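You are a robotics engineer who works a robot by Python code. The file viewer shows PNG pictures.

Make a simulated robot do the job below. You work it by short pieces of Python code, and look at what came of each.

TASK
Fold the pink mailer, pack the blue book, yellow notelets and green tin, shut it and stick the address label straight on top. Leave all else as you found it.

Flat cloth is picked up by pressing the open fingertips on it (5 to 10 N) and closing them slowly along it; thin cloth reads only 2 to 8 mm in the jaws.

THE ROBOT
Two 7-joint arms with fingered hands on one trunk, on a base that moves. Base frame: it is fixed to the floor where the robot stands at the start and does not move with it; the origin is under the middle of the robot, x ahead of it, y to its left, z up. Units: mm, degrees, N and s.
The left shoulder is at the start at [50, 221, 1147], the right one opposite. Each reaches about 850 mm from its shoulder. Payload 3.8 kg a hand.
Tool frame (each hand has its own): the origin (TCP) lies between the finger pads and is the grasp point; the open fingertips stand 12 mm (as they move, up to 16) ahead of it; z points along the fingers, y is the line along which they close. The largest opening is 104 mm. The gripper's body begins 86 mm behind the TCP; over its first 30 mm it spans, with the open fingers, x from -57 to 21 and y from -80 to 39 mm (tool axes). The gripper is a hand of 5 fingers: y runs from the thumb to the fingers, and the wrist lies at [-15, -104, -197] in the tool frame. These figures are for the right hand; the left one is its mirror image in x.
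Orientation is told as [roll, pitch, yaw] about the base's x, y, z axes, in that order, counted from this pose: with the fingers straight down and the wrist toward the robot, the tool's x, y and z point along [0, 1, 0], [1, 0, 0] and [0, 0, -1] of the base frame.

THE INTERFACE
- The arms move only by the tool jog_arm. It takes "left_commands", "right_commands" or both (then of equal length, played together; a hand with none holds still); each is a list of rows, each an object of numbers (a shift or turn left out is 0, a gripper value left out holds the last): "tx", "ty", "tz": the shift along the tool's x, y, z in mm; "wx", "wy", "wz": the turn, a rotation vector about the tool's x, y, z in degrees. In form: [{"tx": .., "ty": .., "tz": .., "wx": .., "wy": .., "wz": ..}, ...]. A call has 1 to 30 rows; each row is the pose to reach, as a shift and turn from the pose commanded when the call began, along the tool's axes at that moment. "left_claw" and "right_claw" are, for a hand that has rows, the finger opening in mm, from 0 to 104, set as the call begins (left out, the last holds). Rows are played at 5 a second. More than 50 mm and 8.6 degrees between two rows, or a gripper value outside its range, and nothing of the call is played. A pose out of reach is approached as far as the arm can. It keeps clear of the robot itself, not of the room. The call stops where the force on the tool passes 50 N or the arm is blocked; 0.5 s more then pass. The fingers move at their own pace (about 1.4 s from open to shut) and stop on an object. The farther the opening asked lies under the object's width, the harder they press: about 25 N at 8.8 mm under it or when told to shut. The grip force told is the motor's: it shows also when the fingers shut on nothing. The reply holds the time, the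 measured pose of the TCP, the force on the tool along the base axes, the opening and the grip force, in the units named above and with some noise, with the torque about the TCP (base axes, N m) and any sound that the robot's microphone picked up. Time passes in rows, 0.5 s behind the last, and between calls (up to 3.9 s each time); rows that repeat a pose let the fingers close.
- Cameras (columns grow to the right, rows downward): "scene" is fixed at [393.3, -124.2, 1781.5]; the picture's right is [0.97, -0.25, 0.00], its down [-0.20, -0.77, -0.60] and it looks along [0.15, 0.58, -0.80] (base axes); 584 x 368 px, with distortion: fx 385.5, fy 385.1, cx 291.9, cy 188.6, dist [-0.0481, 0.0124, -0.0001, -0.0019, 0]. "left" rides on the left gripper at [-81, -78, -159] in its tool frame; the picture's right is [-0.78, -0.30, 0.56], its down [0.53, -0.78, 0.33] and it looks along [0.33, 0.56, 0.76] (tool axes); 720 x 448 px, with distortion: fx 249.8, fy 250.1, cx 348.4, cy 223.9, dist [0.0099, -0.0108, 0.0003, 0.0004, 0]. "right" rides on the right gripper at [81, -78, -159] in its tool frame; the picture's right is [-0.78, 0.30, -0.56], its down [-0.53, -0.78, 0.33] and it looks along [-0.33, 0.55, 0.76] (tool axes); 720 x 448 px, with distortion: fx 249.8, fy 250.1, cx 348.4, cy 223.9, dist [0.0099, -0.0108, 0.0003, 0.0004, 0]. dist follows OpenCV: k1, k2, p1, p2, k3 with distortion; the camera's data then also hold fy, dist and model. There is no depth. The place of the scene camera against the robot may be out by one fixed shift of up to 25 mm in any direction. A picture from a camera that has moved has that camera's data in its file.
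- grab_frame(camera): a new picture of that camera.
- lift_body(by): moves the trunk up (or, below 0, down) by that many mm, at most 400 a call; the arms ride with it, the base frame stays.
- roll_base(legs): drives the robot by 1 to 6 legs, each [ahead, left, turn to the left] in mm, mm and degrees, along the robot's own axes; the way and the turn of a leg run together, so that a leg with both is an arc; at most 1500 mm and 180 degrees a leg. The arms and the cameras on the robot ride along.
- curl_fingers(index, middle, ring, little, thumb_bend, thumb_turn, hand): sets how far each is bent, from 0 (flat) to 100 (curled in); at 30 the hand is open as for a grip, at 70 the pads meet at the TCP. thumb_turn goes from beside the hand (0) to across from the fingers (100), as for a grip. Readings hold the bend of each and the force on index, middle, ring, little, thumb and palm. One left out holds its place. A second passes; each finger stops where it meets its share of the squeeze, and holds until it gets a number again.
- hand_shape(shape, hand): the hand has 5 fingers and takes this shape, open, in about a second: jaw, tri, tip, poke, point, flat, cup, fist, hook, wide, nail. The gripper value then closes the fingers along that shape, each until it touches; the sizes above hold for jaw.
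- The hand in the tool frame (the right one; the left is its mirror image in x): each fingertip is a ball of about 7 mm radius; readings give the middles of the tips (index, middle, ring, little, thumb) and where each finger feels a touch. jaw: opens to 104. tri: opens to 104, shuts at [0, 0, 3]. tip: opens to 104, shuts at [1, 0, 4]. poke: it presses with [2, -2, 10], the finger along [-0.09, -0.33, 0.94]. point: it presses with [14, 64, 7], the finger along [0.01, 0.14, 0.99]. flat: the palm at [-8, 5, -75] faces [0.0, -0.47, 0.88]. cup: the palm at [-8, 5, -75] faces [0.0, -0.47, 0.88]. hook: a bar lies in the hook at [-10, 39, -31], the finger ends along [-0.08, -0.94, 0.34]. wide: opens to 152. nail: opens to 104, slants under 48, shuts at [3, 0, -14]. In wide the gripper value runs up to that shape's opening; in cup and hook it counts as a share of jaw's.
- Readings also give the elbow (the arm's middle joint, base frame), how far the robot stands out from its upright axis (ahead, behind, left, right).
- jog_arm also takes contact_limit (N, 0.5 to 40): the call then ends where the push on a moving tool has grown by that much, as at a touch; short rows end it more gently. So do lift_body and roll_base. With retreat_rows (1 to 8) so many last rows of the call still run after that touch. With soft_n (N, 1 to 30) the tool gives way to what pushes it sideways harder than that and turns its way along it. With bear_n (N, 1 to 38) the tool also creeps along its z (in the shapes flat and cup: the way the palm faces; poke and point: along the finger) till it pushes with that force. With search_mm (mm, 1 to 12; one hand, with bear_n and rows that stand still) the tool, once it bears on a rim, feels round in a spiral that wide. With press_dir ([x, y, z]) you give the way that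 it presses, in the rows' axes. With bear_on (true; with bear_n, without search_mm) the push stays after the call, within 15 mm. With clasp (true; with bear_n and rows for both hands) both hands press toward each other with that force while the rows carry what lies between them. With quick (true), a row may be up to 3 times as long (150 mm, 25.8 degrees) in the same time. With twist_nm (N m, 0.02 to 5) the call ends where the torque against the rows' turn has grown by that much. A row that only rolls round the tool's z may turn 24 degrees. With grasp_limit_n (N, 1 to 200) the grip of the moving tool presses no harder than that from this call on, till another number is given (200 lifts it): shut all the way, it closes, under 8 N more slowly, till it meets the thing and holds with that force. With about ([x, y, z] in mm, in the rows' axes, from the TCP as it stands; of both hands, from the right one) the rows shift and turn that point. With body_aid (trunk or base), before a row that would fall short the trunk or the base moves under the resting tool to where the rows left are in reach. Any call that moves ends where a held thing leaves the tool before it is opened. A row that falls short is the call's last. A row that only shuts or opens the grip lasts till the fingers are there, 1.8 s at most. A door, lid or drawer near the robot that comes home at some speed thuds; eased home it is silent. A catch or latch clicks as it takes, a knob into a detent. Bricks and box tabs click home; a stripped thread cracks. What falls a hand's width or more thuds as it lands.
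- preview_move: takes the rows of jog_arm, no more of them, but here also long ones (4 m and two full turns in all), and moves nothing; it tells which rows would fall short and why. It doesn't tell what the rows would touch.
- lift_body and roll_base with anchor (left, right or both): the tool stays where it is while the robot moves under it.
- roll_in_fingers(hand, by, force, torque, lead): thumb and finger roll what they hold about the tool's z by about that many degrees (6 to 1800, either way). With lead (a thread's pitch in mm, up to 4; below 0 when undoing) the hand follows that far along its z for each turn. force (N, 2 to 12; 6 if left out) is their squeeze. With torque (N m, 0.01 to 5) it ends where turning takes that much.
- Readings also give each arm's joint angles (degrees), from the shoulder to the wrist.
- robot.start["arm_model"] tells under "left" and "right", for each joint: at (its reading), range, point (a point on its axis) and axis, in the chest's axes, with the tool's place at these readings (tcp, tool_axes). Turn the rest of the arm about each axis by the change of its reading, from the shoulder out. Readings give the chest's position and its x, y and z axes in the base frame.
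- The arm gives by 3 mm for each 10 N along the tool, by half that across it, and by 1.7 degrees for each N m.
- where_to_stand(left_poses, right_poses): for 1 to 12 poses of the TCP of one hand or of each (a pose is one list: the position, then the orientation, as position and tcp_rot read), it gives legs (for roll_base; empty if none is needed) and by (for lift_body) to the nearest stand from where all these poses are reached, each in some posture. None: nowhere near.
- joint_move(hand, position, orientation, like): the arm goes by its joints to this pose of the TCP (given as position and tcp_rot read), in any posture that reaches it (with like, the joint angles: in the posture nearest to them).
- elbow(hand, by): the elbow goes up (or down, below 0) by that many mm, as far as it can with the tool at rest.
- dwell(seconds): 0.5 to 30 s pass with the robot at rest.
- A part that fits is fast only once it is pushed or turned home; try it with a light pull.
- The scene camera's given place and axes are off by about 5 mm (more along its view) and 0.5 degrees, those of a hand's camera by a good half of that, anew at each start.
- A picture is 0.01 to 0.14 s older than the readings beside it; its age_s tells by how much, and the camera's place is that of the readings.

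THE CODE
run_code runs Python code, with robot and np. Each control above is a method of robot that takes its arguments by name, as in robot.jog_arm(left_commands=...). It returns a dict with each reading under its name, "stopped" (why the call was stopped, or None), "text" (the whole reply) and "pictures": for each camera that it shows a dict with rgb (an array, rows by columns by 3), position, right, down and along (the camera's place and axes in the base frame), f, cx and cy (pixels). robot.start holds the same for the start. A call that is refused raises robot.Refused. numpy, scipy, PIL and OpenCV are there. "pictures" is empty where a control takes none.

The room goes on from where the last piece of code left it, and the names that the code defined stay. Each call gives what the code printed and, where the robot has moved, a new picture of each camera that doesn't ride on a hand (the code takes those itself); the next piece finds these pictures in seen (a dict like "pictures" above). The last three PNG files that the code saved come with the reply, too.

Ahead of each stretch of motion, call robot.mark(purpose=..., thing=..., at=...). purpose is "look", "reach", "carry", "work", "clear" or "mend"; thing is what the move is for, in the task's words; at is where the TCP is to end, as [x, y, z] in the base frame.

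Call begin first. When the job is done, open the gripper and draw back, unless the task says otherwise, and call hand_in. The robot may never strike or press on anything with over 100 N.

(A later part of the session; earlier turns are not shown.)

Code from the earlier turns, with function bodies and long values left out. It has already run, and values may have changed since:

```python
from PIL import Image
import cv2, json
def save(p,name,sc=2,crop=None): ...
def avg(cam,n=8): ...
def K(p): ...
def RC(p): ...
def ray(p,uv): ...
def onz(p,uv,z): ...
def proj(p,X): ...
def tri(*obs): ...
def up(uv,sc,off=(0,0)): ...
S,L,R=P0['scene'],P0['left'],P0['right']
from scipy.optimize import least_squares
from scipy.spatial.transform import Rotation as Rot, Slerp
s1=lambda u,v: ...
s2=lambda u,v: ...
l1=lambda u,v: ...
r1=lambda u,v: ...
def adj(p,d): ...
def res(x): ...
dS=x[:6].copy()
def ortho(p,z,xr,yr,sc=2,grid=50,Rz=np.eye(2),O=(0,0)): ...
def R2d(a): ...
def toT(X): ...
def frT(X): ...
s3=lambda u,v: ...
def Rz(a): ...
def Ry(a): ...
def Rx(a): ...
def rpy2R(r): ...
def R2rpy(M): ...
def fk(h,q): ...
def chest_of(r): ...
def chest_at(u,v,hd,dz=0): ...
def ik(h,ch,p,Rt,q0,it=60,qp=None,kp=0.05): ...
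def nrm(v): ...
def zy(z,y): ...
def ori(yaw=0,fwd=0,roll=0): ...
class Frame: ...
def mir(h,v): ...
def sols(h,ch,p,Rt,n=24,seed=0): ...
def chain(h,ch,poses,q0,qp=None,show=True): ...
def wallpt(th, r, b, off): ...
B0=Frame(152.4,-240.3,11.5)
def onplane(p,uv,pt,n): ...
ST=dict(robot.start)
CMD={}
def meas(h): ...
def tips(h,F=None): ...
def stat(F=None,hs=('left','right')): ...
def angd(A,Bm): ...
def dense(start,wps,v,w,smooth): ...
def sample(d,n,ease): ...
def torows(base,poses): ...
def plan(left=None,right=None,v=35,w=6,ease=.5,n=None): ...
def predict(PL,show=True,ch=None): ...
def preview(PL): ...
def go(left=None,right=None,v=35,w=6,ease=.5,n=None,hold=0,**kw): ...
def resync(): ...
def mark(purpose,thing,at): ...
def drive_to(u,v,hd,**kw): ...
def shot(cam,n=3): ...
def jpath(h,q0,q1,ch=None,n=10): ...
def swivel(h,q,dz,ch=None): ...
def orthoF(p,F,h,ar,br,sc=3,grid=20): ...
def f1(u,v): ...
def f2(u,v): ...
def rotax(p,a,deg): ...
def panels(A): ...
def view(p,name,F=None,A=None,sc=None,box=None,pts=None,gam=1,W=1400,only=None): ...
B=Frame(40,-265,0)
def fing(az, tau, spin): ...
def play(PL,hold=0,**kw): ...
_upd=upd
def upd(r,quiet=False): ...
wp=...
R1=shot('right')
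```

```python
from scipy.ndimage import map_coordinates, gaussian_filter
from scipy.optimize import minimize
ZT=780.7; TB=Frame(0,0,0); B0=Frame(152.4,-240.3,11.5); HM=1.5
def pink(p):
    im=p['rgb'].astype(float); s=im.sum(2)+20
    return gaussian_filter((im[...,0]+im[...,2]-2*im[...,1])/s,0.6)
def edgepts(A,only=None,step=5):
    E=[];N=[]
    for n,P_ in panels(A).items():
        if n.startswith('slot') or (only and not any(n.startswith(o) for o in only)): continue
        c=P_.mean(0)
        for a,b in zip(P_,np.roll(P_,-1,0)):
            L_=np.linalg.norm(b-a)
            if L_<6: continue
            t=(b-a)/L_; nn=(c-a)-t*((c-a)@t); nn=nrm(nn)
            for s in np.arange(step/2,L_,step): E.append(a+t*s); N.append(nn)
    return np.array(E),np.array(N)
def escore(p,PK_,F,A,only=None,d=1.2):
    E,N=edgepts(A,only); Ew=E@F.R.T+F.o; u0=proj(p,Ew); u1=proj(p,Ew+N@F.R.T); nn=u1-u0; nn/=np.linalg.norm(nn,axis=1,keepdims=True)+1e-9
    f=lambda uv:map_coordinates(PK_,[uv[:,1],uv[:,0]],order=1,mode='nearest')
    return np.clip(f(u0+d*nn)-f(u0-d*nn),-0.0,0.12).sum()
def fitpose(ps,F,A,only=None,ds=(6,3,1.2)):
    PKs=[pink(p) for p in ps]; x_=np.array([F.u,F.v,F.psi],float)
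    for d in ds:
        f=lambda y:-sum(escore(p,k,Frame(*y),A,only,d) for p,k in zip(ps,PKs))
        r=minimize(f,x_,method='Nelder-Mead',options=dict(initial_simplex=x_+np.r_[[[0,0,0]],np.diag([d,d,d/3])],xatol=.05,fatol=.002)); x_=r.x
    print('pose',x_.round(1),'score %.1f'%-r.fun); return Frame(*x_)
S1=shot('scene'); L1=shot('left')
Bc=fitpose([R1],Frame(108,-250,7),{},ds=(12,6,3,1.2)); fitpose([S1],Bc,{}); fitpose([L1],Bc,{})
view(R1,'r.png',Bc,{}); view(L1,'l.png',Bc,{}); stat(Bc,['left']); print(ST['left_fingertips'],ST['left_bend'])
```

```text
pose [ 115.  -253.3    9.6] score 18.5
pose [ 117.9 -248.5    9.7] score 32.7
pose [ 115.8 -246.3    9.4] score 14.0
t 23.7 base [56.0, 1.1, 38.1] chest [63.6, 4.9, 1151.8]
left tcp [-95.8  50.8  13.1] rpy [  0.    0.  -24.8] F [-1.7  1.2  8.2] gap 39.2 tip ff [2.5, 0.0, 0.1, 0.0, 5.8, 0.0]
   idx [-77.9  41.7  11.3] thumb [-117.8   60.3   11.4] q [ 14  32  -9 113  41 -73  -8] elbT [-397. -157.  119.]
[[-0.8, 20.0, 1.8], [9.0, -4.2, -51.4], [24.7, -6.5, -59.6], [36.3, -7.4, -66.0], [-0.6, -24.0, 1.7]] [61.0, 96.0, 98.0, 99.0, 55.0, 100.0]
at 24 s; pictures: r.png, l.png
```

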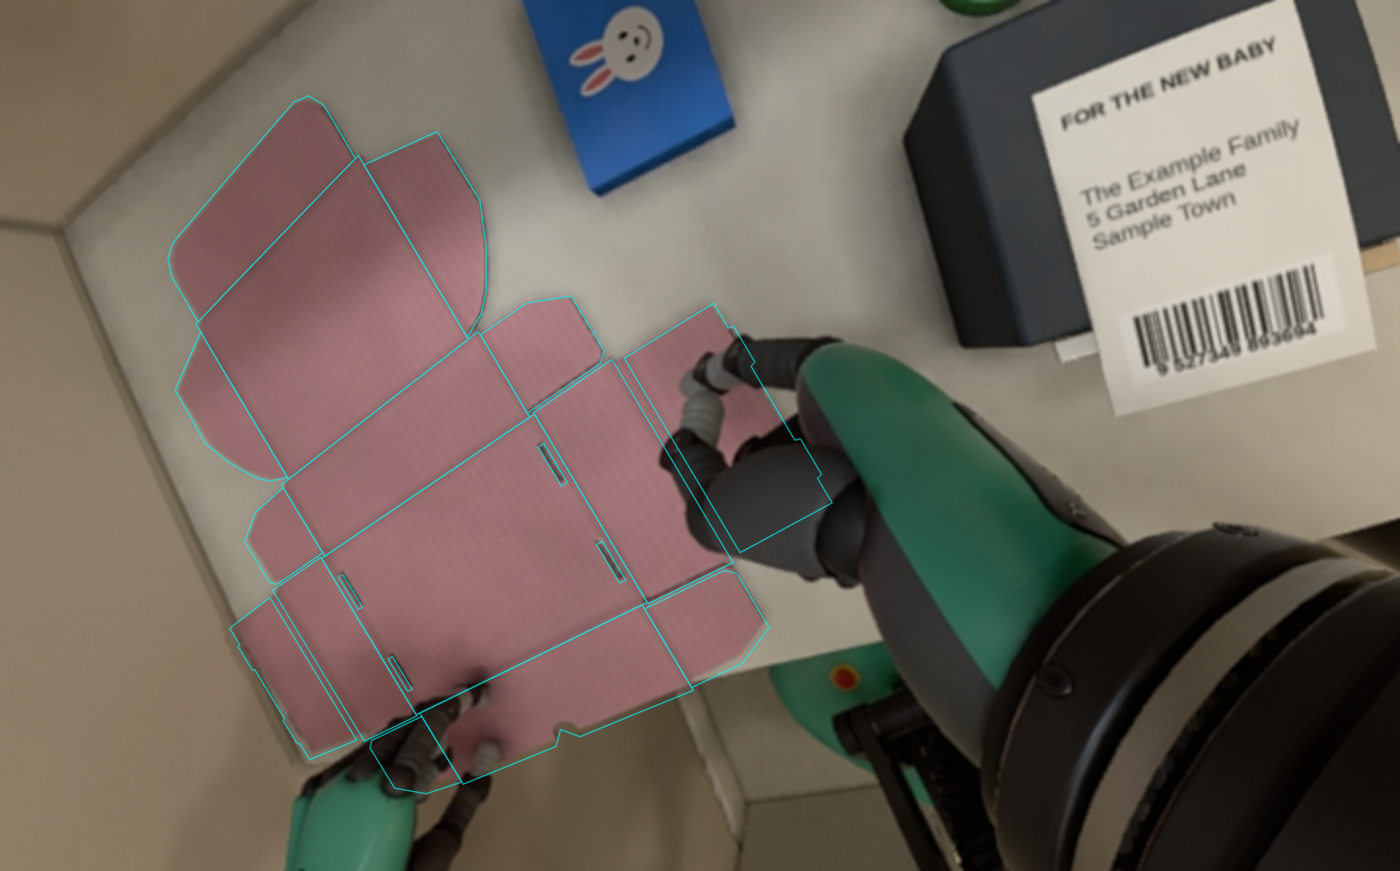

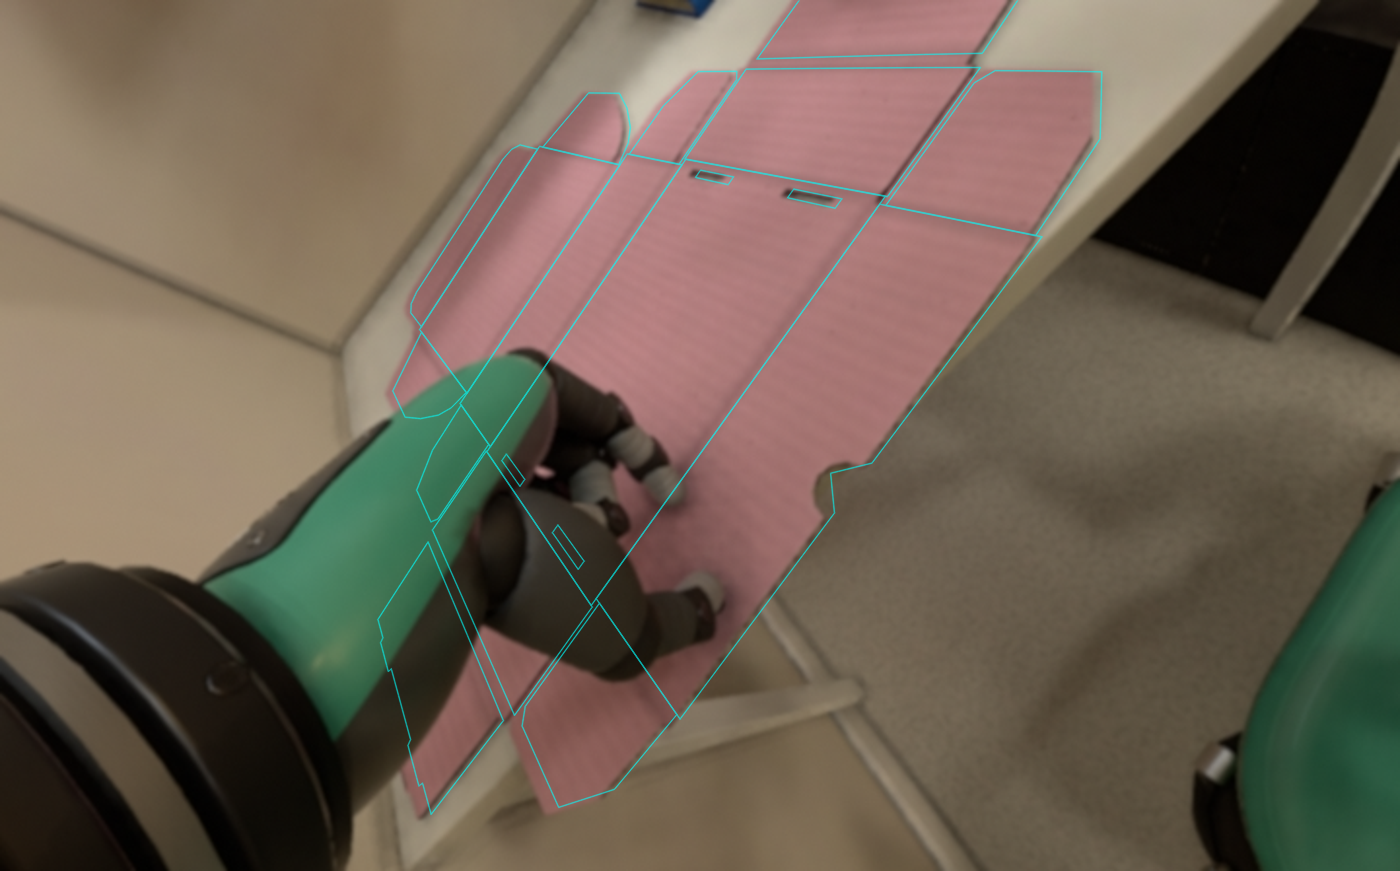

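```python
SH=[]; SH+=[('B0',L),('B0',R),('B0',S),('B1',L1),('B1',R1),('B1',adj(S1,-dS))]
B1=Frame(116.5,-249,9.6)
p,Rm=CMD['left']
mark('mend','pink mailer',B1.p([-2,40,14]))
go(left=[(p+[0,0,16],Rm),B1.pose([-15,42,30],ori(-17,-.5)),B1.pose([-2,40,17],ori(-15,-.5))],n=7,left_claw=104)
go(left=[B1.pose([-2,40,12],ori(-15,-.5))],n=1,hold=3,bear_n=6); stat(B1,['left']); print(ST['left_fingertips'])
```

```text
left off 3.3 mm 0.3 deg, force 1.1
t 26.9 base [56.1, 1.1, 38.1] chest [65.4, 5.1, 1151.2]
left tcp [-2.3 37.9  8.8] rpy [  0.2   0.1 -15.1] F [0.1 1.1 6.4] gap 99.1 tip ff [3.3, 0.0, 0.1, 0.0, 3.1, 0.0]
   idx [54.2 23.6  6.4] thumb [-60.1  53.3   7.4] q [ 31  24 -16  94  31 -72  -2] elbT [-314. -178.  126.]
[[1.0, 58.3, 2.3], [9.4, -3.9, -46.3], [25.5, -6.2, -55.3], [35.8, -8.0, -62.1], [-0.2, -59.8, 1.5]]
at 27 s; pictures: scene
```

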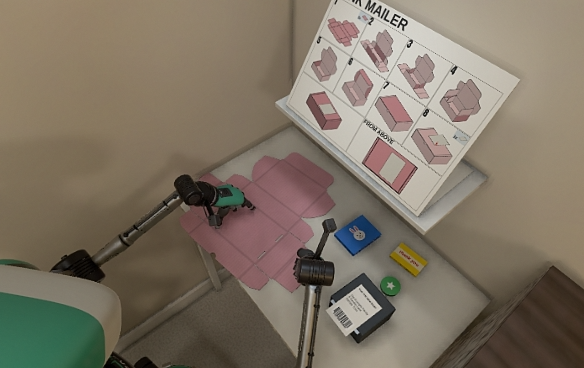

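```python
hz=B1.inv(CMD['left'][0])[2]; print(hz)
wp=[Frame(116.5+(40-116.5)*t,-249+(-265+249)*t,9.6*(1-t)).pose([-2,40,hz],ori(-15,-.5)) for t in np.linspace(0,1,7)[1:]]
mark('work','pink mailer',wp[-1][0])
go(left=wp,v=10,hold=1,bear_n=6)
ZT=778.6; TB=Frame(0,0,0); B0=Frame(152.4,-240.3,11.5); B1=Frame(116.5,-249,9.6); B=Frame(40,-265,0)
stat(B,['left']); print(ST['left_wrist_torque'],B.inv(CMD['left'][0]))
R1=shot('right'); L1=shot('left'); S1=shot('scene'); view(R1,'r.png',B,{})
```

```text
6.883108571061939
t 29.2 base [56.2, 1.1, 38.0] chest [63.8, 3.9, 1150.9]
left tcp [-0.6 39.7 11.8] rpy [  0.   -0.4 -14.9] F [2.5 1.  7.1] gap 96.1 tip ff [5.1, 0.0, 0.1, 0.0, 2.3, 0.0]
   idx [53.9 25.1  9.5] thumb [-59.6  55.4   9.7] q [ 19  31 -13 108  39 -72  -8] elbT [-377. -160.  121.]
[0.03, -0.17, 0.07] [-1.99415072 39.99843269  9.67701378]
at 30 s; pictures: scene, r.png
```

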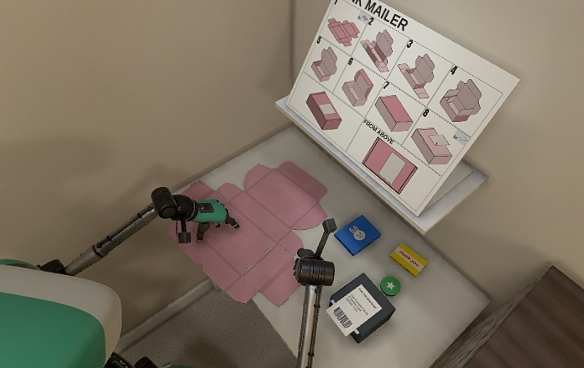

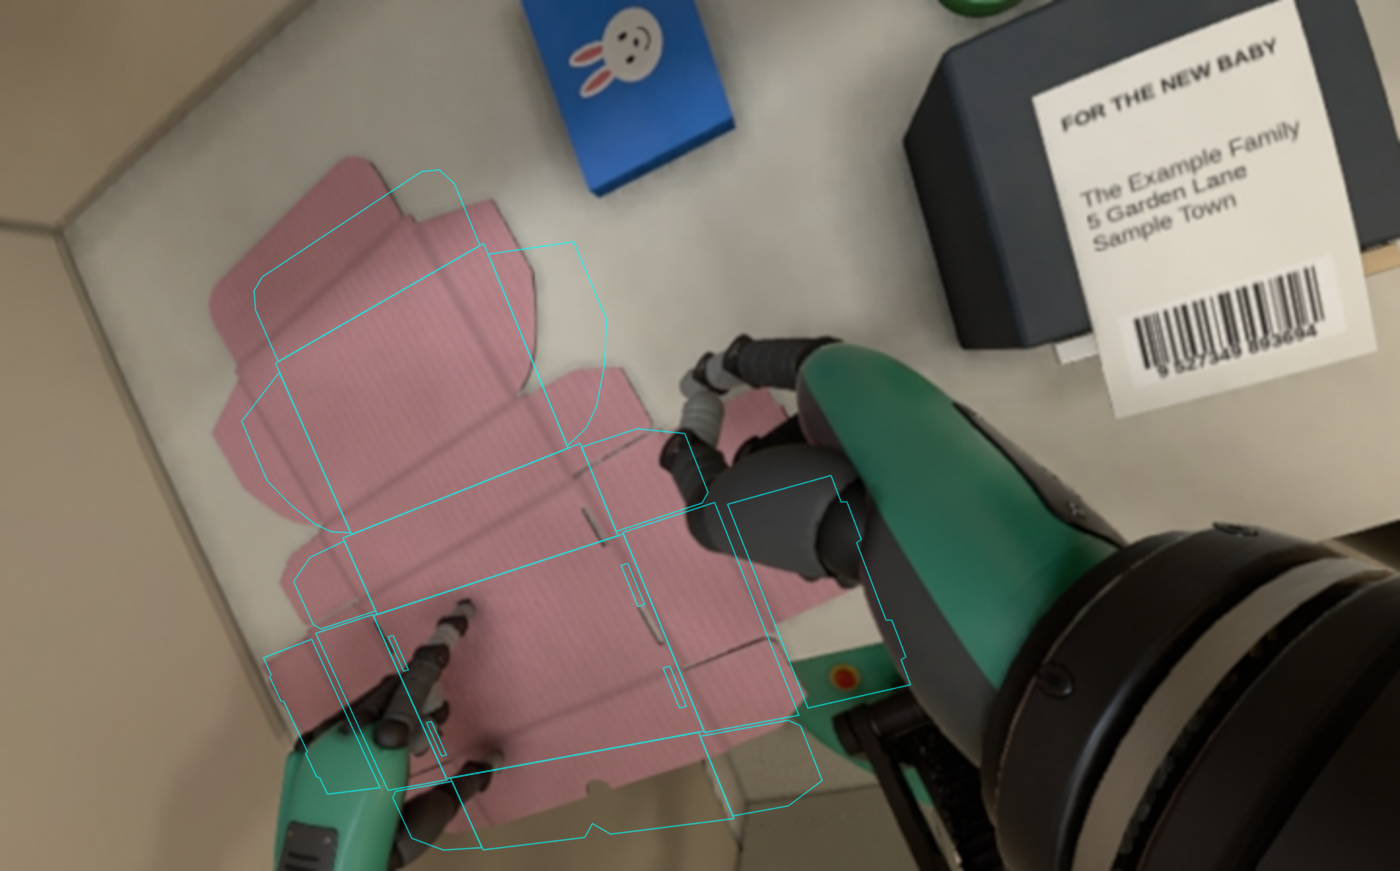

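```python
def adjc(p,d):
    q=dict(p); M=RC(p); q['position']=np.array(p['position'])+M.T@d[:3]; M=Rot.from_rotvec(np.radians(d[3:6])).as_matrix()@M
    q['right'],q['down'],q['along']=M; return q
Sraw=avg('scene',3)
B2=fitpose([S1],Frame(72,-255,7),{})
VIEWS=[(0,'left',L),(0,'right',R),(0,'scene',S),(1,'left',SH[3][1]),(1,'right',SH[4][1]),(1,'scene',dict(S,rgb=SH[5][1]['rgb'])),(2,'left',L1),(2,'right',R1),(2,'scene',Sraw)]
E0,N0=edgepts({},step=4)
polys=[P_[:,:2].astype(np.float32) for n,P_ in panels({}).items() if not n.startswith('slot')]
def inside(q): return any(cv2.pointPolygonTest(P_,(float(q[0]),float(q[1])),False)>=0 for P_ in polys)
keep=np.array([not any(inside(e-n*k) for k in (2,5,9)) for e,n in zip(E0,N0)]); E0=E0[keep].copy(); N0=N0[keep]; E0[:,2]=0
PKs=[pink(v[2]) for v in VIEWS]; cams=['left','right','scene']
def unpack(x):
    cal={c:x[6*i:6*i+6] for i,c in enumerate(cams)}; Fs=[Frame(*x[18+3*i:21+3*i]) for i in range(3)]; return cal,Fs
def Ew(F,x): return (E0-N0*x[28]+[0,0,x[27]])@F.R.T+F.o
xc=np.r_[np.zeros(12),RC(S)@dS[:3],-(RC(S)@dS[3:]),152.4,-240.3,11.5,116.5,-249,9.6,B2.u,B2.v,B2.psi,2.6,0]
for rad in (7,4,3,2.5):
    cal,Fs=unpack(xc); OB_=[]
    for (k,c,p),PK_ in zip(VIEWS,PKs):
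        q=adjc(p,cal[c]); X=Ew(Fs[k],xc); u0=proj(q,X); nn=proj(q,X+N0@Fs[k].R.T)-u0; tt=proj(q,X+np.cross(N0,[0,0,1])@Fs[k].R.T)-u0
        tt/=np.linalg.norm(tt,axis=1,keepdims=True)+1e-9; nn=nn-tt*(nn*tt).sum(1,keepdims=True); nn/=np.linalg.norm(nn,axis=1,keepdims=True)+1e-9
        ss=np.arange(-rad-2,rad+2.01,.25); U=u0[:,None]+ss[None,:,None]*nn[:,None]; pr=map_coordinates(PK_,[U[...,1],U[...,0]],order=1,cval=0)
        g=pr[:,8:]-pr[:,:-8]; j=g.argmax(1); hh,ww=PK_.shape
        ok=(g.max(1)>0.04)&(pr[:,-1]>0.07)&(pr[:,0]<0.03)&(pr[:,0]>-.08)&(u0[:,0]>8)&(u0[:,0]<ww-8)&(u0[:,1]>8)&(u0[:,1]<hh-8)
        OB_.append((ok,u0+ss[4:-4][j][:,None]*nn,nn))
    def res(x):
        cal,Fs=unpack(x); r=[]
        for (k,c,p),(ok,uv,nn) in zip(VIEWS,OB_): r.append(((proj(adjc(p,cal[c]),Ew(Fs[k],x))-uv)*nn).sum(1)[ok]/1.5)
        r+= [x[0:3]/2.5,x[3:6]/.3,x[6:9]/2.5,x[9:12]/.3,x[12:15]/15,x[15:18]/.5,[(x[27]-2.6)/.5,x[28]/1]]
        return np.concatenate(r)
    sol=least_squares(res,xc,loss='soft_l1',f_scale=.5); xc=sol.x
    print(rad,[int(o[0].sum()) for o in OB_],np.median(np.abs(sol.fun))*1.5)
CAL,Fs=unpack(xc); print({c:v.round(2) for c,v in CAL.items()},xc[18:].round(1))
def shot(cam,n=3): return adjc(avg(cam,n),CAL[cam])
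B=Fs[2]; R1=shot('right'); L1=shot('left'); view(R1,'r.png',B,{}); view(L1,'l.png',B,{}); stat(B)
```

```text
pose [  72.8 -257.5    8.2] score 32.3
7 [274, 61, 390, 296, 365, 354, 174, 345, 369] 0.24305672974246625
4 [279, 62, 402, 305, 387, 356, 218, 365, 380] 0.24404709247719408
3 [283, 62, 405, 306, 388, 357, 220, 365, 387] 0.2518217650694081
2.5 [286, 62, 408, 305, 387, 362, 222, 365, 391] 0.2513713170457552
{'left': array([ 4.14,  2.71,  1.95, -0.05, -0.05,  0.09]), 'right': array([-0.44,  3.67, -1.36,  0.17,  0.06,  0.  ]), 'scene': array([-5.13,  5.62, -1.4 ,  0.63, -0.48,  0.23])} [ 145.8 -241.5   11.7  112.1 -250.4    9.7   65.5 -259.5    8.2    2.6
   -0.5]
t 29.2 base [56.2, 1.1, 38.0] chest [63.8, 3.9, 1150.9]
left tcp [-21.   37.5  11.8] rpy [  0.   -0.4 -23.1] F [2.6 0.6 7.1] gap 96.1 tip ff [5.1, 0.0, 0.1, 0.0, 2.3, 0.0]
   idx [30.9 15.3  9.5] thumb [-77.2  61.4   9.7] q [ 19  31 -13 108  39 -72  -8] elbT [-377. -160.  121.]
right tcp [  38.8 -194.   102.5] rpy [ 37.9  46.4 -41. ] F [-0.   0.7 -0.9] gap 96.2 point ff [0.0, 0.1, 0.0, 0.1, 0.1, 0.1]
   idx [  82.8 -218.3   62.6] thumb [  71.2 -225.6  102.7] q [ 37  14 -23 101  36 -93 105] elbT [-136. -766.  133.]
at 35 s; pictures: r.png, l.png
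```

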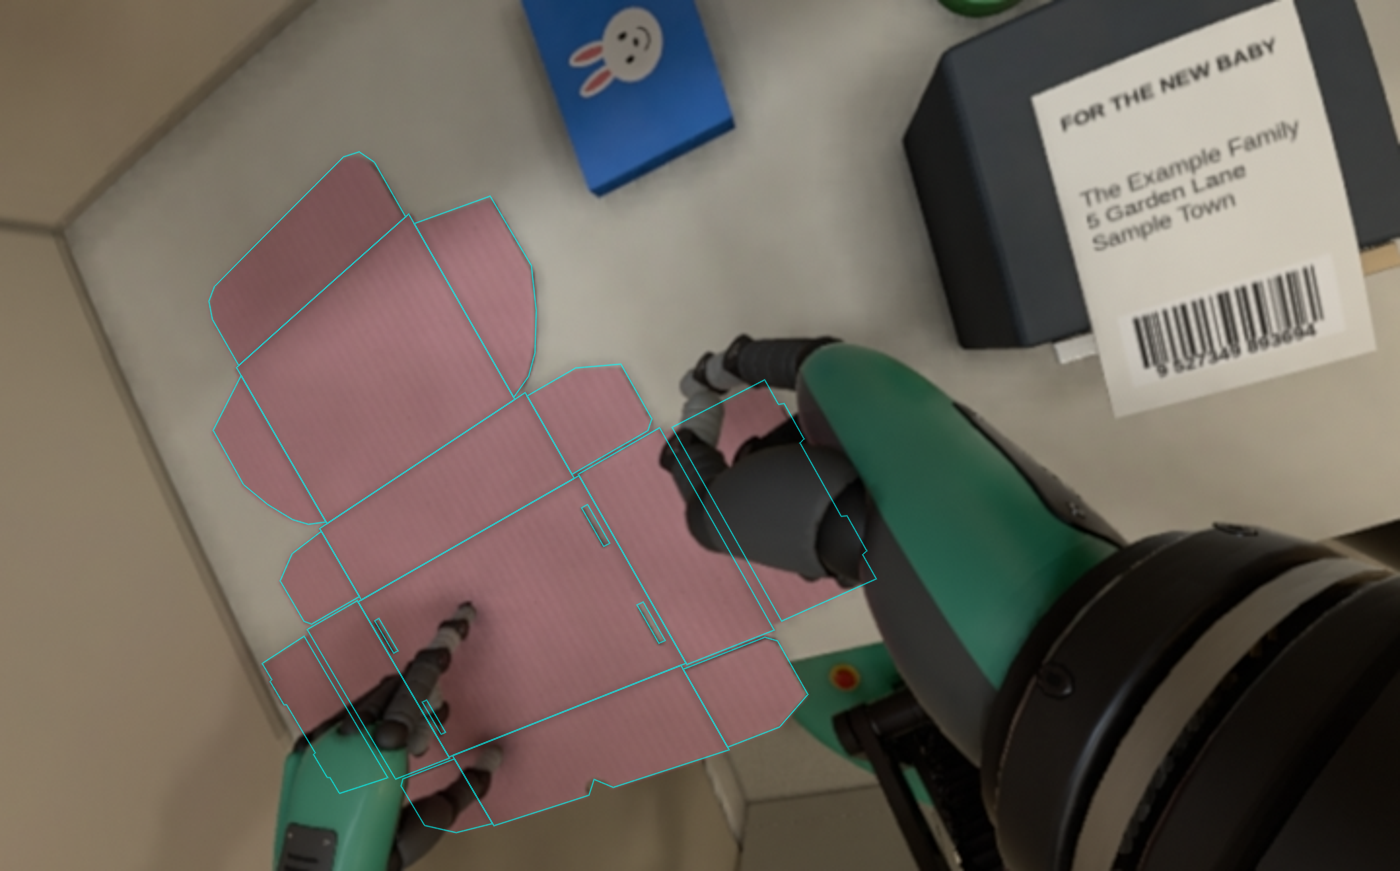

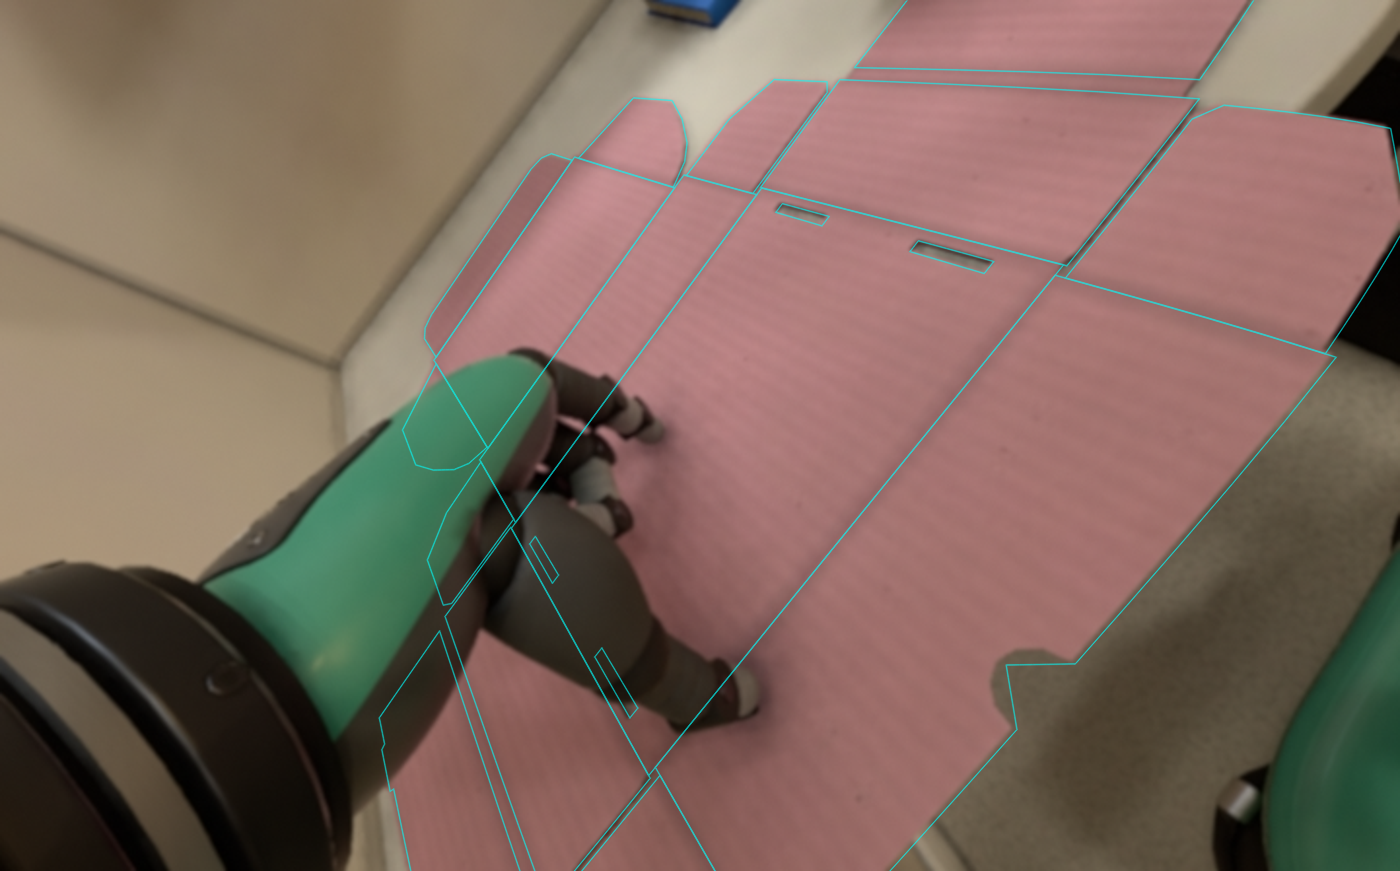

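```python
k=1400/720
for p,uv in [(R1,(1390,523)),(R1,(800,661)),(R1,(305,765)),(L1,(1390,45)),(L1,(1310,112))]: print(TB.inv(onz(p,up(uv,k),ZT)).round(1))
S1=shot('scene')
for uv in [(780,925),(700,820),(850,1020)]: print('S',TB.inv(onz(adjc(S,CAL['scene']),s3(*uv),ZT)).round(1))
print(tips('left',TB)[[0,4]].round(1))
I1=view(R1,None,pts=np.r_[tips('left')[[0,4]],tips('right')[[0,4]]],box=(210,165,400,410),gam=.7); I2=view(L1,None,pts=tips('left')[[0,4]],box=(260,160,450,405),gam=.7)
Image.fromarray(np.concatenate([I1,I2],1)).save('f.png')
IT=np.array([0,52,2.5])
def backpose(th,b=-88,r=58,F=None):
    t=np.clip((th-10)/105,0,1.1); P_=np.array(wallpt(th,r,b,8.5))+[0,0,1.5]
    return (F or B).pose(P_,fing(15-25*t,18+17*t,10+55*t),IT)
Rp=[('mouth',B.pose([146,-142,14],fing(15,18,10),IT)),('in',B.pose([130,-88,14],fing(15,18,10),IT))]+[(str(t),backpose(t)) for t in (30,60,90,115)]
chain('right',chest_of(ST),Rp,ST['right_joint angles']);
```

```text
[  -2.8 -734.1    0. ]
[  -4.2 -449.1    0. ]
[-3.2 -2.2  0. ]
[ -10.3 -475.1    0. ]
[  -6.4 -445.9    0. ]
S [  -1.5 -479.2    0. ]
S [  -1.1 -352.8    0. ]
S [  -3.6 -581.6    0. ]
[[  93.9 -239.9    9.5]
 [ -19.6 -209.6    9.7]]
mouth      [ 71  -3 -18  26  50 -82  82] err 0/0 elb [ -52. -658.  259.] wr [ 248. -527.  220.]
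in         [ 70  -8 -20  27  48 -79  87] err 0/0 elb [ -62. -634.  258.] wr [ 225. -476.  220.]
30         [ 56  -3 -24  56  43 -79  95] err 0/0 elb [ -91. -664.  190.] wr [ 179. -479.  227.]
60         [ 44   1 -30  81  32 -76 101] err 0/0 elb [-123. -694.  147.] wr [ 106. -477.  241.]
90         [ 37   6 -37  96  19 -72 105] err 0/0 elb [-151. -721.  121.] wr [  33. -472.  235.]
115        [ 31   9 -43 104   7 -69 106] err 0/0 elb [-172. -740.  107.] wr [ -22. -468.  215.]
at 37 s; pictures: f.png
```

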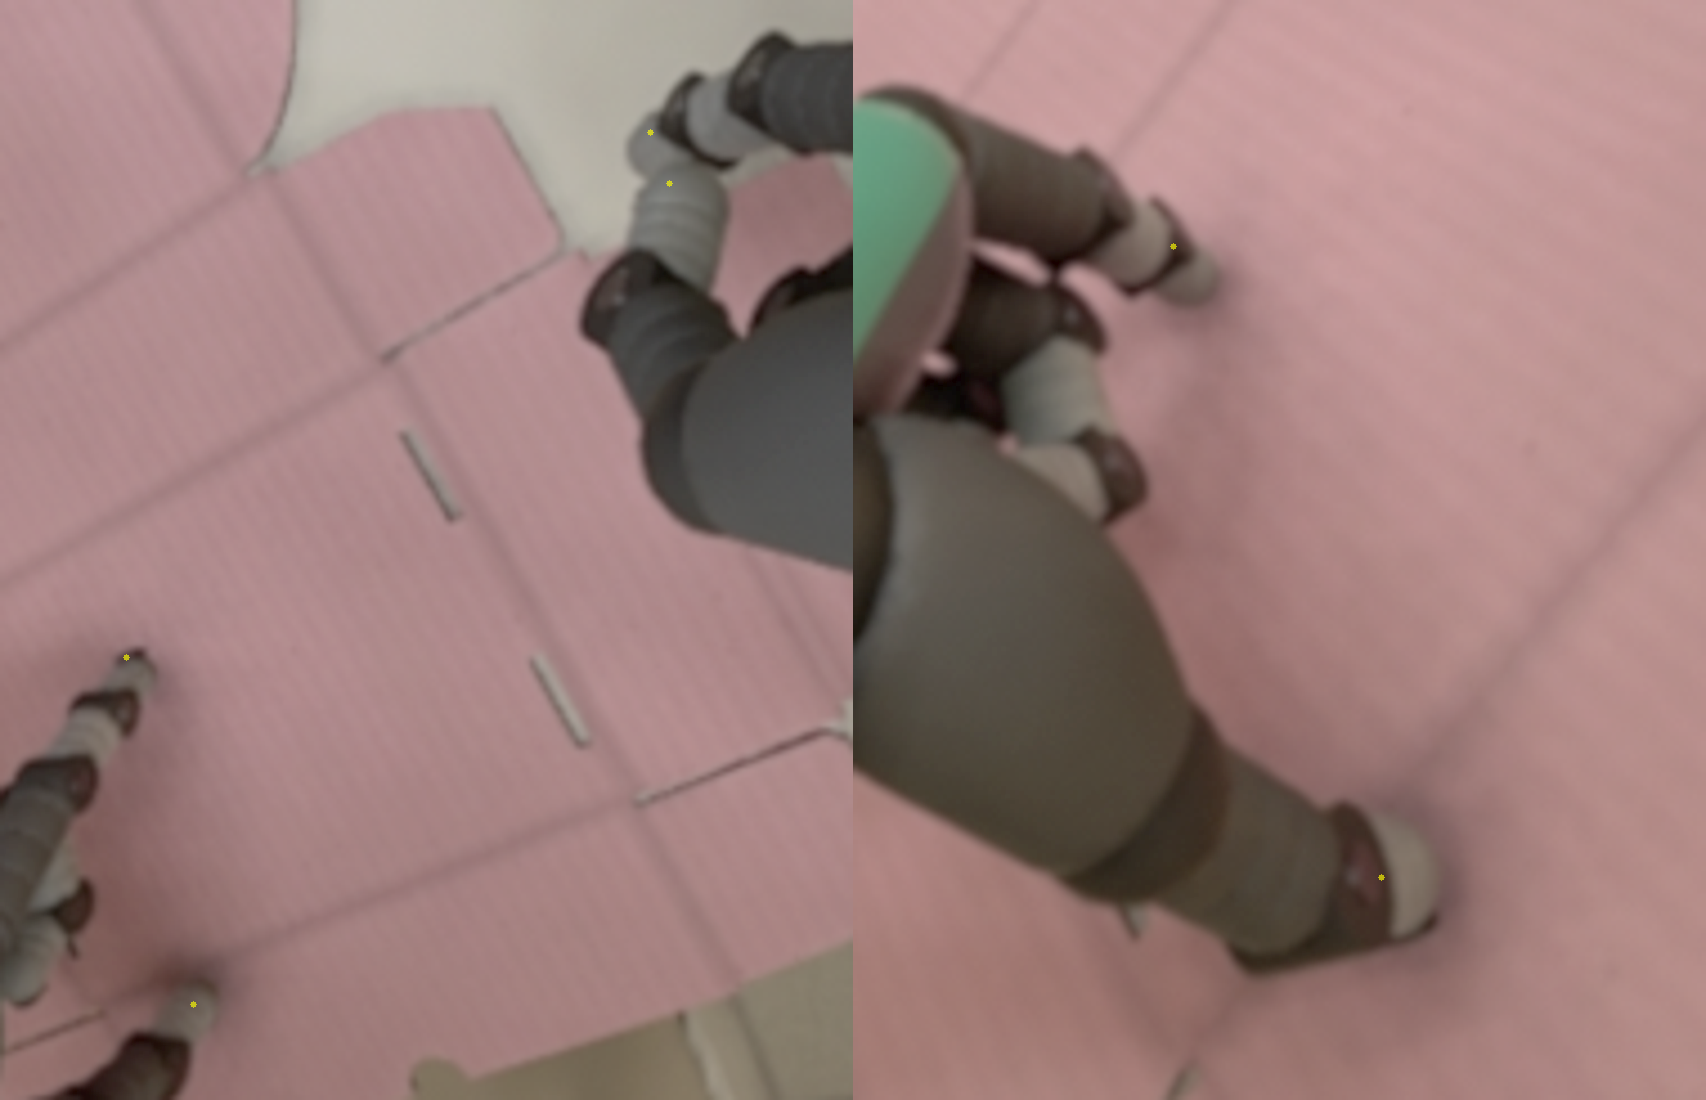

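```python
def wt(r,h,i): return np.array(r[h+'_position'])+rpy2R(r[h+'_tcp_rot'])@np.array(r[h+'_fingertips'][i])
r0=robot.start; k=1100/245
TIPOBS=[('right',R,wt(r0,'right',4),(317.1,347.6)),('right',R,wt(r0,'right',0),(358.2,207.4)),('left',L,wt(r0,'left',4),(380.4,358.8)),('left',L,wt(r0,'left',0),(337,212)),
('right',VIEWS[7][2],wt(ST,'right',0),up((657,147),k,(210,165))),('right',VIEWS[7][2],wt(ST,'right',4),up((678,208),k,(210,165))),('right',VIEWS[7][2],wt(ST,'left',4),up((192,1007),k,(210,165))),('left',VIEWS[6][2],wt(ST,'left',4),up((1388-853,868),k,(260,160)))]
print([(proj(p,X)[0]-uv).round(1) for c,p,X,uv in TIPOBS])
def res2(x):
    cal,_=unpack(x); return np.r_[res(x),np.concatenate([(proj(adjc(p,cal[c]),X)[0]-uv)/1.0 for c,p,X,uv in TIPOBS])]
def res3(x):
    r=res2(x); n=sum(int(o[0].sum()) for o in OB_); r[:n]=np.sign(r[:n])*np.sqrt(2*.25*(np.sqrt(1+(r[:n]/.5)**2)-1))*0.7; return r
sol=least_squares(res3,xc); xc=sol.x; CAL,Fs=unpack(xc); print({c:v.round(2) for c,v in CAL.items()},xc[18:].round(1),sol.fun[-16:].round(1))
B=Fs[2]; R1=adjc(VIEWS[7][2],CAL['right']); L1=adjc(VIEWS[6][2],CAL['left']); k=1400/720
for p,uv in [(R1,(1390,523)),(R1,(800,661)),(R1,(305,765))]: print(TB.inv(onz(p,up(uv,k),ZT)).round(1))
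for uv in [(780,925),(700,820),(850,1020)]: print('S',TB.inv(onz(adjc(S,CAL['scene']),s3(*uv),ZT)).round(1))
stat(B)
```

```text
[array([-2.5,  5.6]), array([-1.4,  3.6]), array([ 1.3, -2.6]), array([2.7, 0.4]), array([-2. ,  1.7]), array([-2.5,  0.5]), array([-0.9,  4. ]), array([5.6, 5.1])]
{'left': array([ 2.44,  1.72,  2.56,  0.02, -0.08,  0.07]), 'right': array([-1.49,  1.35, -1.67,  0.25,  0.05,  0.06]), 'scene': array([-2.46,  7.33, -0.31,  0.48, -0.39,  0.22])} [ 147.4 -240.5   11.6  113.9 -249.9    9.8   67.2 -259.1    8.2    2.7
   -0.4] [ 0.4  0.7  0.5  1.1 -2.5 -3.3 -0.5 -1.7 -0.2 -0.7 -0.4 -2.3  1.   0.5
  1.7  4.5]
[-1.000e-01 -7.342e+02  0.000e+00]
[  -1.8 -449.1    0. ]
[-1.5 -1.6  0. ]
S [ 3.000e-01 -4.788e+02  0.000e+00]
S [   0.7 -352.5    0. ]
S [  -1.8 -581.2    0. ]
t 29.2 base [56.2, 1.1, 38.0] chest [63.8, 3.9, 1150.9]
left tcp [-22.7  37.4  11.8] rpy [  0.   -0.4 -23.1] F [2.6 0.6 7.1] gap 96.1 tip ff [5.1, 0.0, 0.1, 0.0, 2.3, 0.0]
   idx [29.2 15.1  9.5] thumb [-78.9  61.3   9.7] q [ 19  31 -13 108  39 -72  -8] elbT [-377. -160.  121.]
right tcp [  36.9 -194.1  102.5] rpy [ 37.9  46.4 -41. ] F [-0.   0.7 -0.9] gap 96.2 point ff [0.0, 0.1, 0.0, 0.1, 0.1, 0.1]
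   idx [  80.8 -218.6   62.6] thumb [  69.2 -225.8  102.7] q [ 37  14 -23 101  36 -93 105] elbT [-136. -766.  133.]
at 37 s; pictures: none, as the robot has not moved
```

```python
mark('reach','back wall of the pink mailer',B.pose([144,-142,15],fing(12,18,10),IT)[0])
upd(robot.hand_shape(shape='tip',hand='right')); CMD['right']=meas('right')
PL=plan(right=[B.pose([140,-175,45],fing(10,22,14),IT),B.pose([144,-142,16],fing(12,18,10),IT)],v=22,w=5); predict(PL)
if preview(PL):
    play(PL,right_claw=90); stat(B); print(ST['right_fingertips'])
    R1=shot('right'); L1=shot('left'); view(R1,'r.png',B,{},pts=tips('right')[[0,4]]); view(L1,'l.png',B,{},box=(260,0,560,200),pts=tips('right')[[0,4]])
```

```text
pred right 7 rows; err 0.0 q [ 67  -2 -18  34  48 -82  88] elb [ -59. -665.  239.] elb v -757.0 -665.0 wr v max -528.0 wr [ 240. -528.  222.]
preview: ['every row is in reach']
t 39.7 base [56.1, 1.1, 38.0] chest [63.6, 3.7, 1150.9]
left tcp [-23.   36.9  13. ] rpy [  0.   -0.5 -23.1] F [3.3 0.2 8.7] gap 86.0 tip ff [6.3, 0.1, 0.0, 0.1, 1.9, 0.1]
   idx [23.9 15.4  9.6] thumb [-74.5  57.3  12.3] q [ 19  31 -12 108  39 -72  -8] elbT [-377. -160.  121.]
right tcp [ 132.1 -132.1   65.2] rpy [ 27.3  69.4 -49.3] F [0.4 0.1 1.1] gap 88.8 tip ff [0.0, 0.0, 0.1, 0.1, 0.1, 0.1]
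   idx [ 144.  -142.3   15.9] thumb [ 119.4 -115.6  113.9] q [ 67   1 -28  37  58 -80  91] elbT [ -55. -677.  239.]
[[0.8, 51.6, 3.6], [-9.0, -3.4, -46.8], [-25.2, -6.7, -54.6], [-36.8, -8.2, -61.3], [-0.1, -52.9, 2.5]]
at 40 s; pictures: scene, r.png, l.png
```

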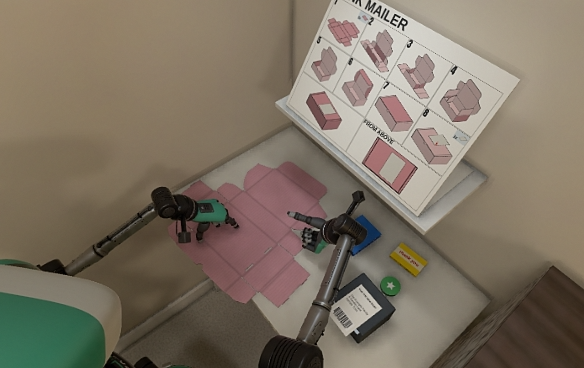

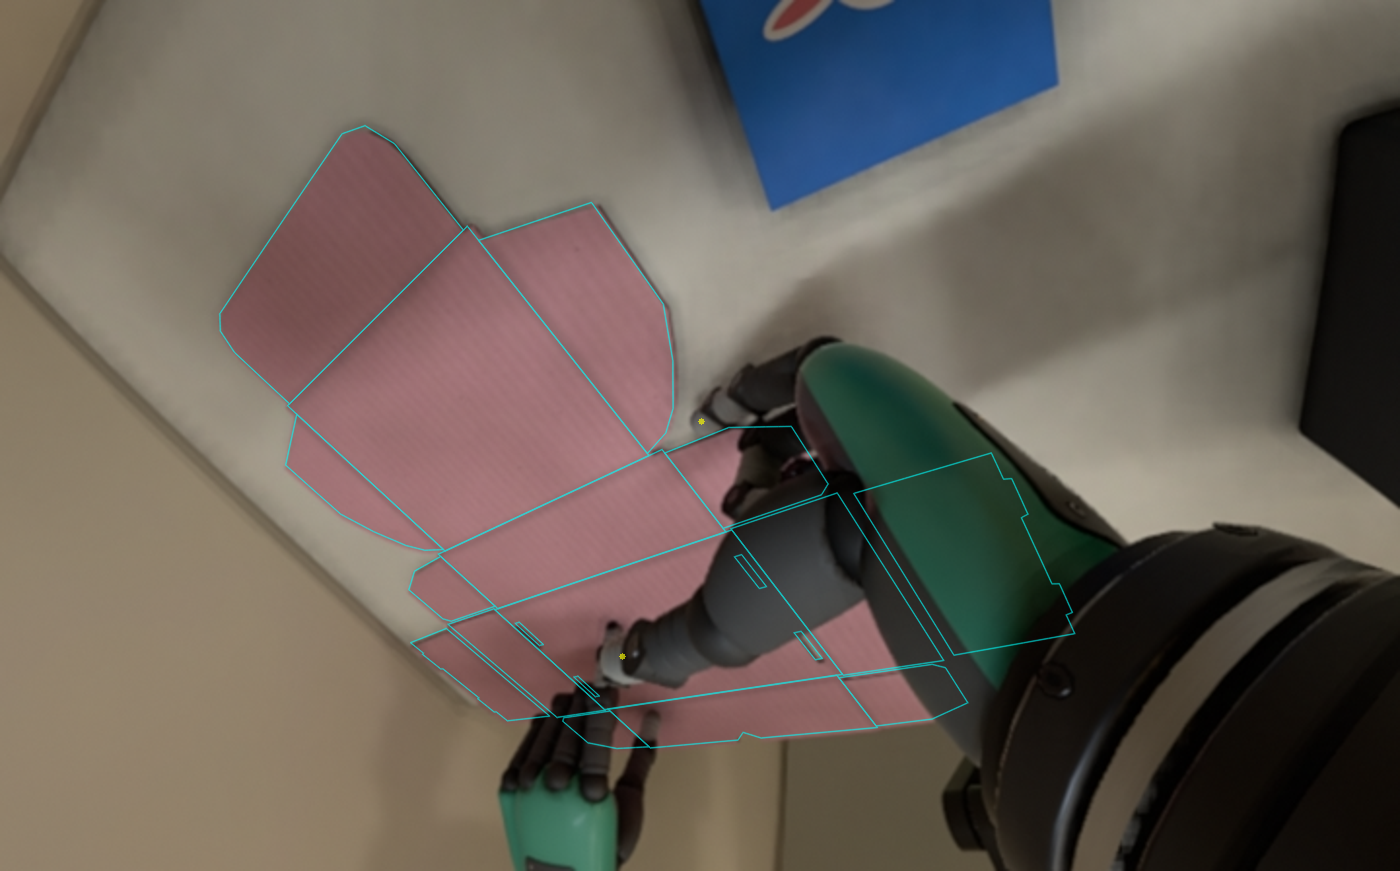

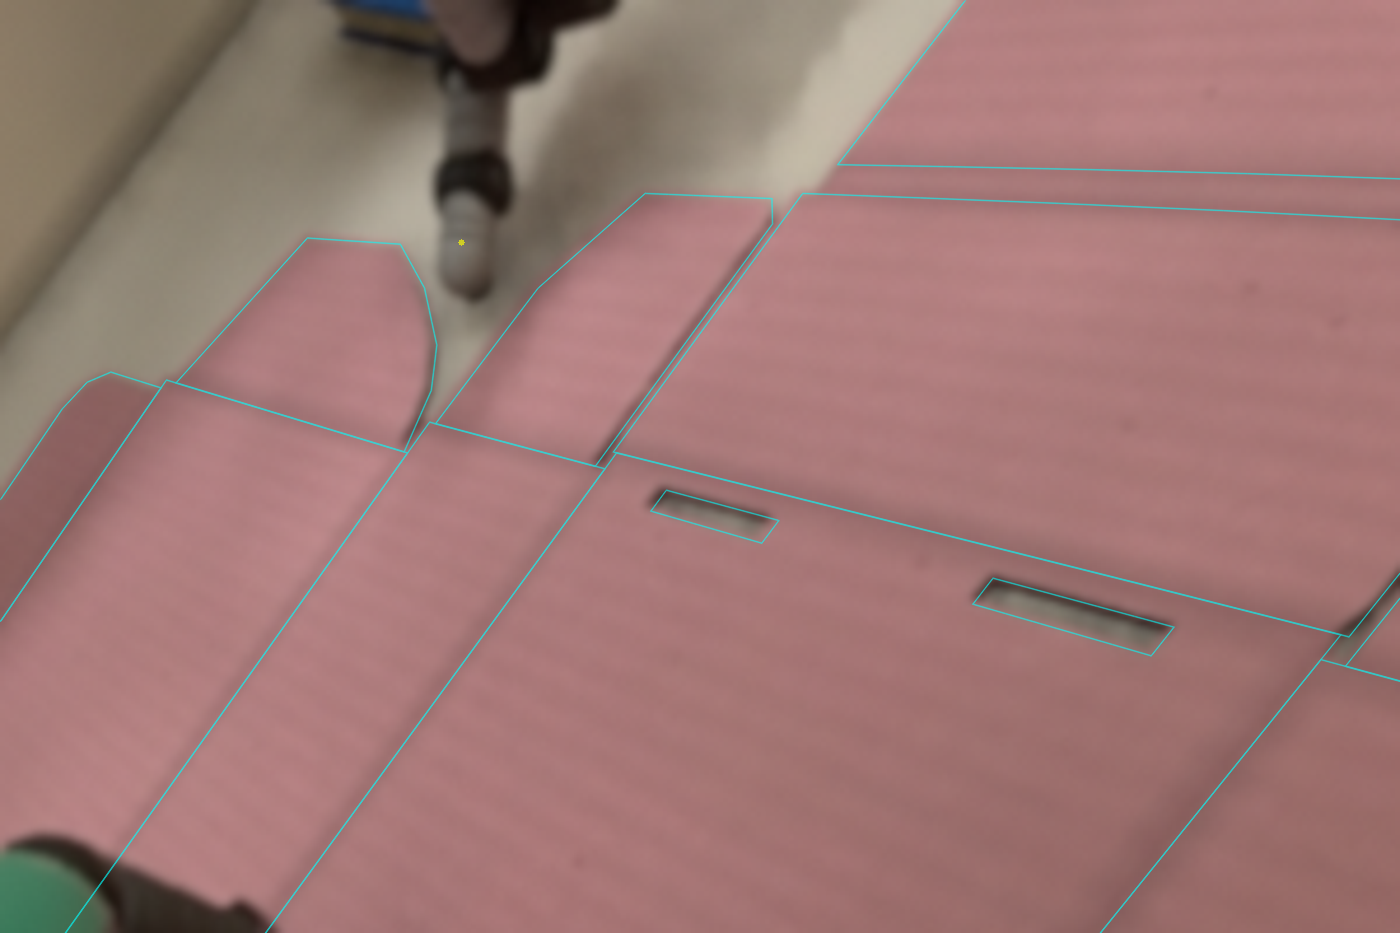

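```python
print(ST['left_bend'],ST['right_bend'])
mark('work','pink mailer',meas('left')[0])
upd(robot.curl_fingers(hand='left',index=33,thumb_bend=32)); stat(B,['left']); print(ST['left_bend'],ST['left_fingertips']); print(tips('left',TB)[[0,4]].round(1))
```

```text
[35.0, 93.0, 95.0, 96.0, 38.0, 97.0] [35.0, 93.0, 95.0, 96.0, 36.0, 98.0]
t 41.6 base [56.1, 1.1, 38.0] chest [63.5, 3.6, 1150.9]
left tcp [-25.4  35.7  11.4] rpy [ -0.1   0.2 -22.9] F [-2.2 -2.   8.1] gap 102.4 fingers ff [2.3, 0.0, 0.0, 0.0, 5.7, 0.1]
   idx [28.3 12.9 10. ] thumb [-79.6  55.    9.4] q [ 19  31 -13 108  39 -73  -7] elbT [-377. -160.  121.]
[30.0, 93.0, 95.0, 96.0, 34.0, 96.0] [[-0.1, 58.3, 1.2], [9.4, -3.9, -46.3], [25.5, -6.2, -55.3], [35.8, -8.0, -62.1], [-3.4, -57.4, 2.2]]
[[  93.4 -242.2   10. ]
 [ -19.4 -216.     9.4]]
at 42 s; pictures: scene
```

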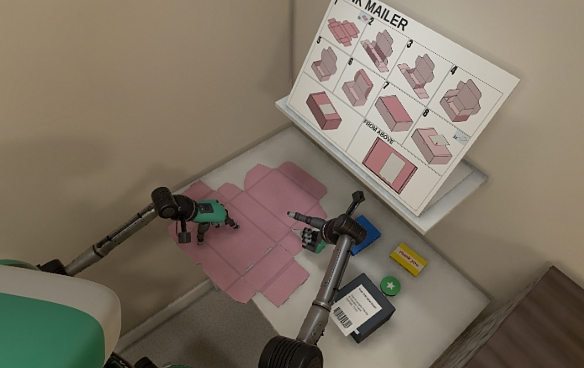

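```python
def about(pose,pt,axis,deg):
    Q=Rot.from_rotvec(nrm(axis)*np.radians(deg)).as_matrix(); return (pt+Q@(pose[0]-pt),Q@pose[1])
LH=CMD['left']; EDGE=TB.p([-1,0,0]); VAX=TB.R[:,1]
wp=[about(LH,EDGE,VAX,-a) for a in (3,6,9)]; wp=[(p+[0,0,-.3*(i+1)],Rm) for i,(p,Rm) in enumerate(wp)]
mark('work','pink mailer',wp[-1][0])
go(left=wp,n=6,hold=1); stat(B,['left']); print(tips('left',TB)[[0,4]].round(1))
class Tilt:
    def __init__(s,F,pt,axis,deg): s.o,s.R=about((F.o,F.R),pt,axis,deg)
R1=shot('right',2); L1=shot('left',2); S1=shot('scene',2); Ft=Tilt(B,EDGE,VAX,-9)
view(R1,'r.png',Ft,{}); view(L1,'l.png',Ft,{}); view(S1,'s.png',Ft,{},box=(150,140,390,330))
```

```text
STOPPED: stopped in row 5 (left hand): the held thing left the tool; the commanded pose is now the measured one
  > stopped in row 5 (left hand): the held thing left the tool; the commanded pose is now the measured one
t 42.9 base [56.1, 1.2, 38.1] chest [63.9, 4.4, 1150.9]
left tcp [-25.8  36.6  17.6] rpy [  0.9  -2.6 -22.9] F [-0.5  2.2  5.2] gap 85.6 fingers ff [0.0, 0.0, 0.0, 0.1, 7.7, 0.0]
   idx [22.5 13.  16.8] thumb [-69.9  48.9  11.4] q [ 16  32 -11 111  39 -70  -8] elbT [-386. -160.  122.]
[[  87.7 -243.    16.8]
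 [  -9.  -220.6   11.4]]
at 43 s; pictures: scene, r.png, l.png, s.png
```

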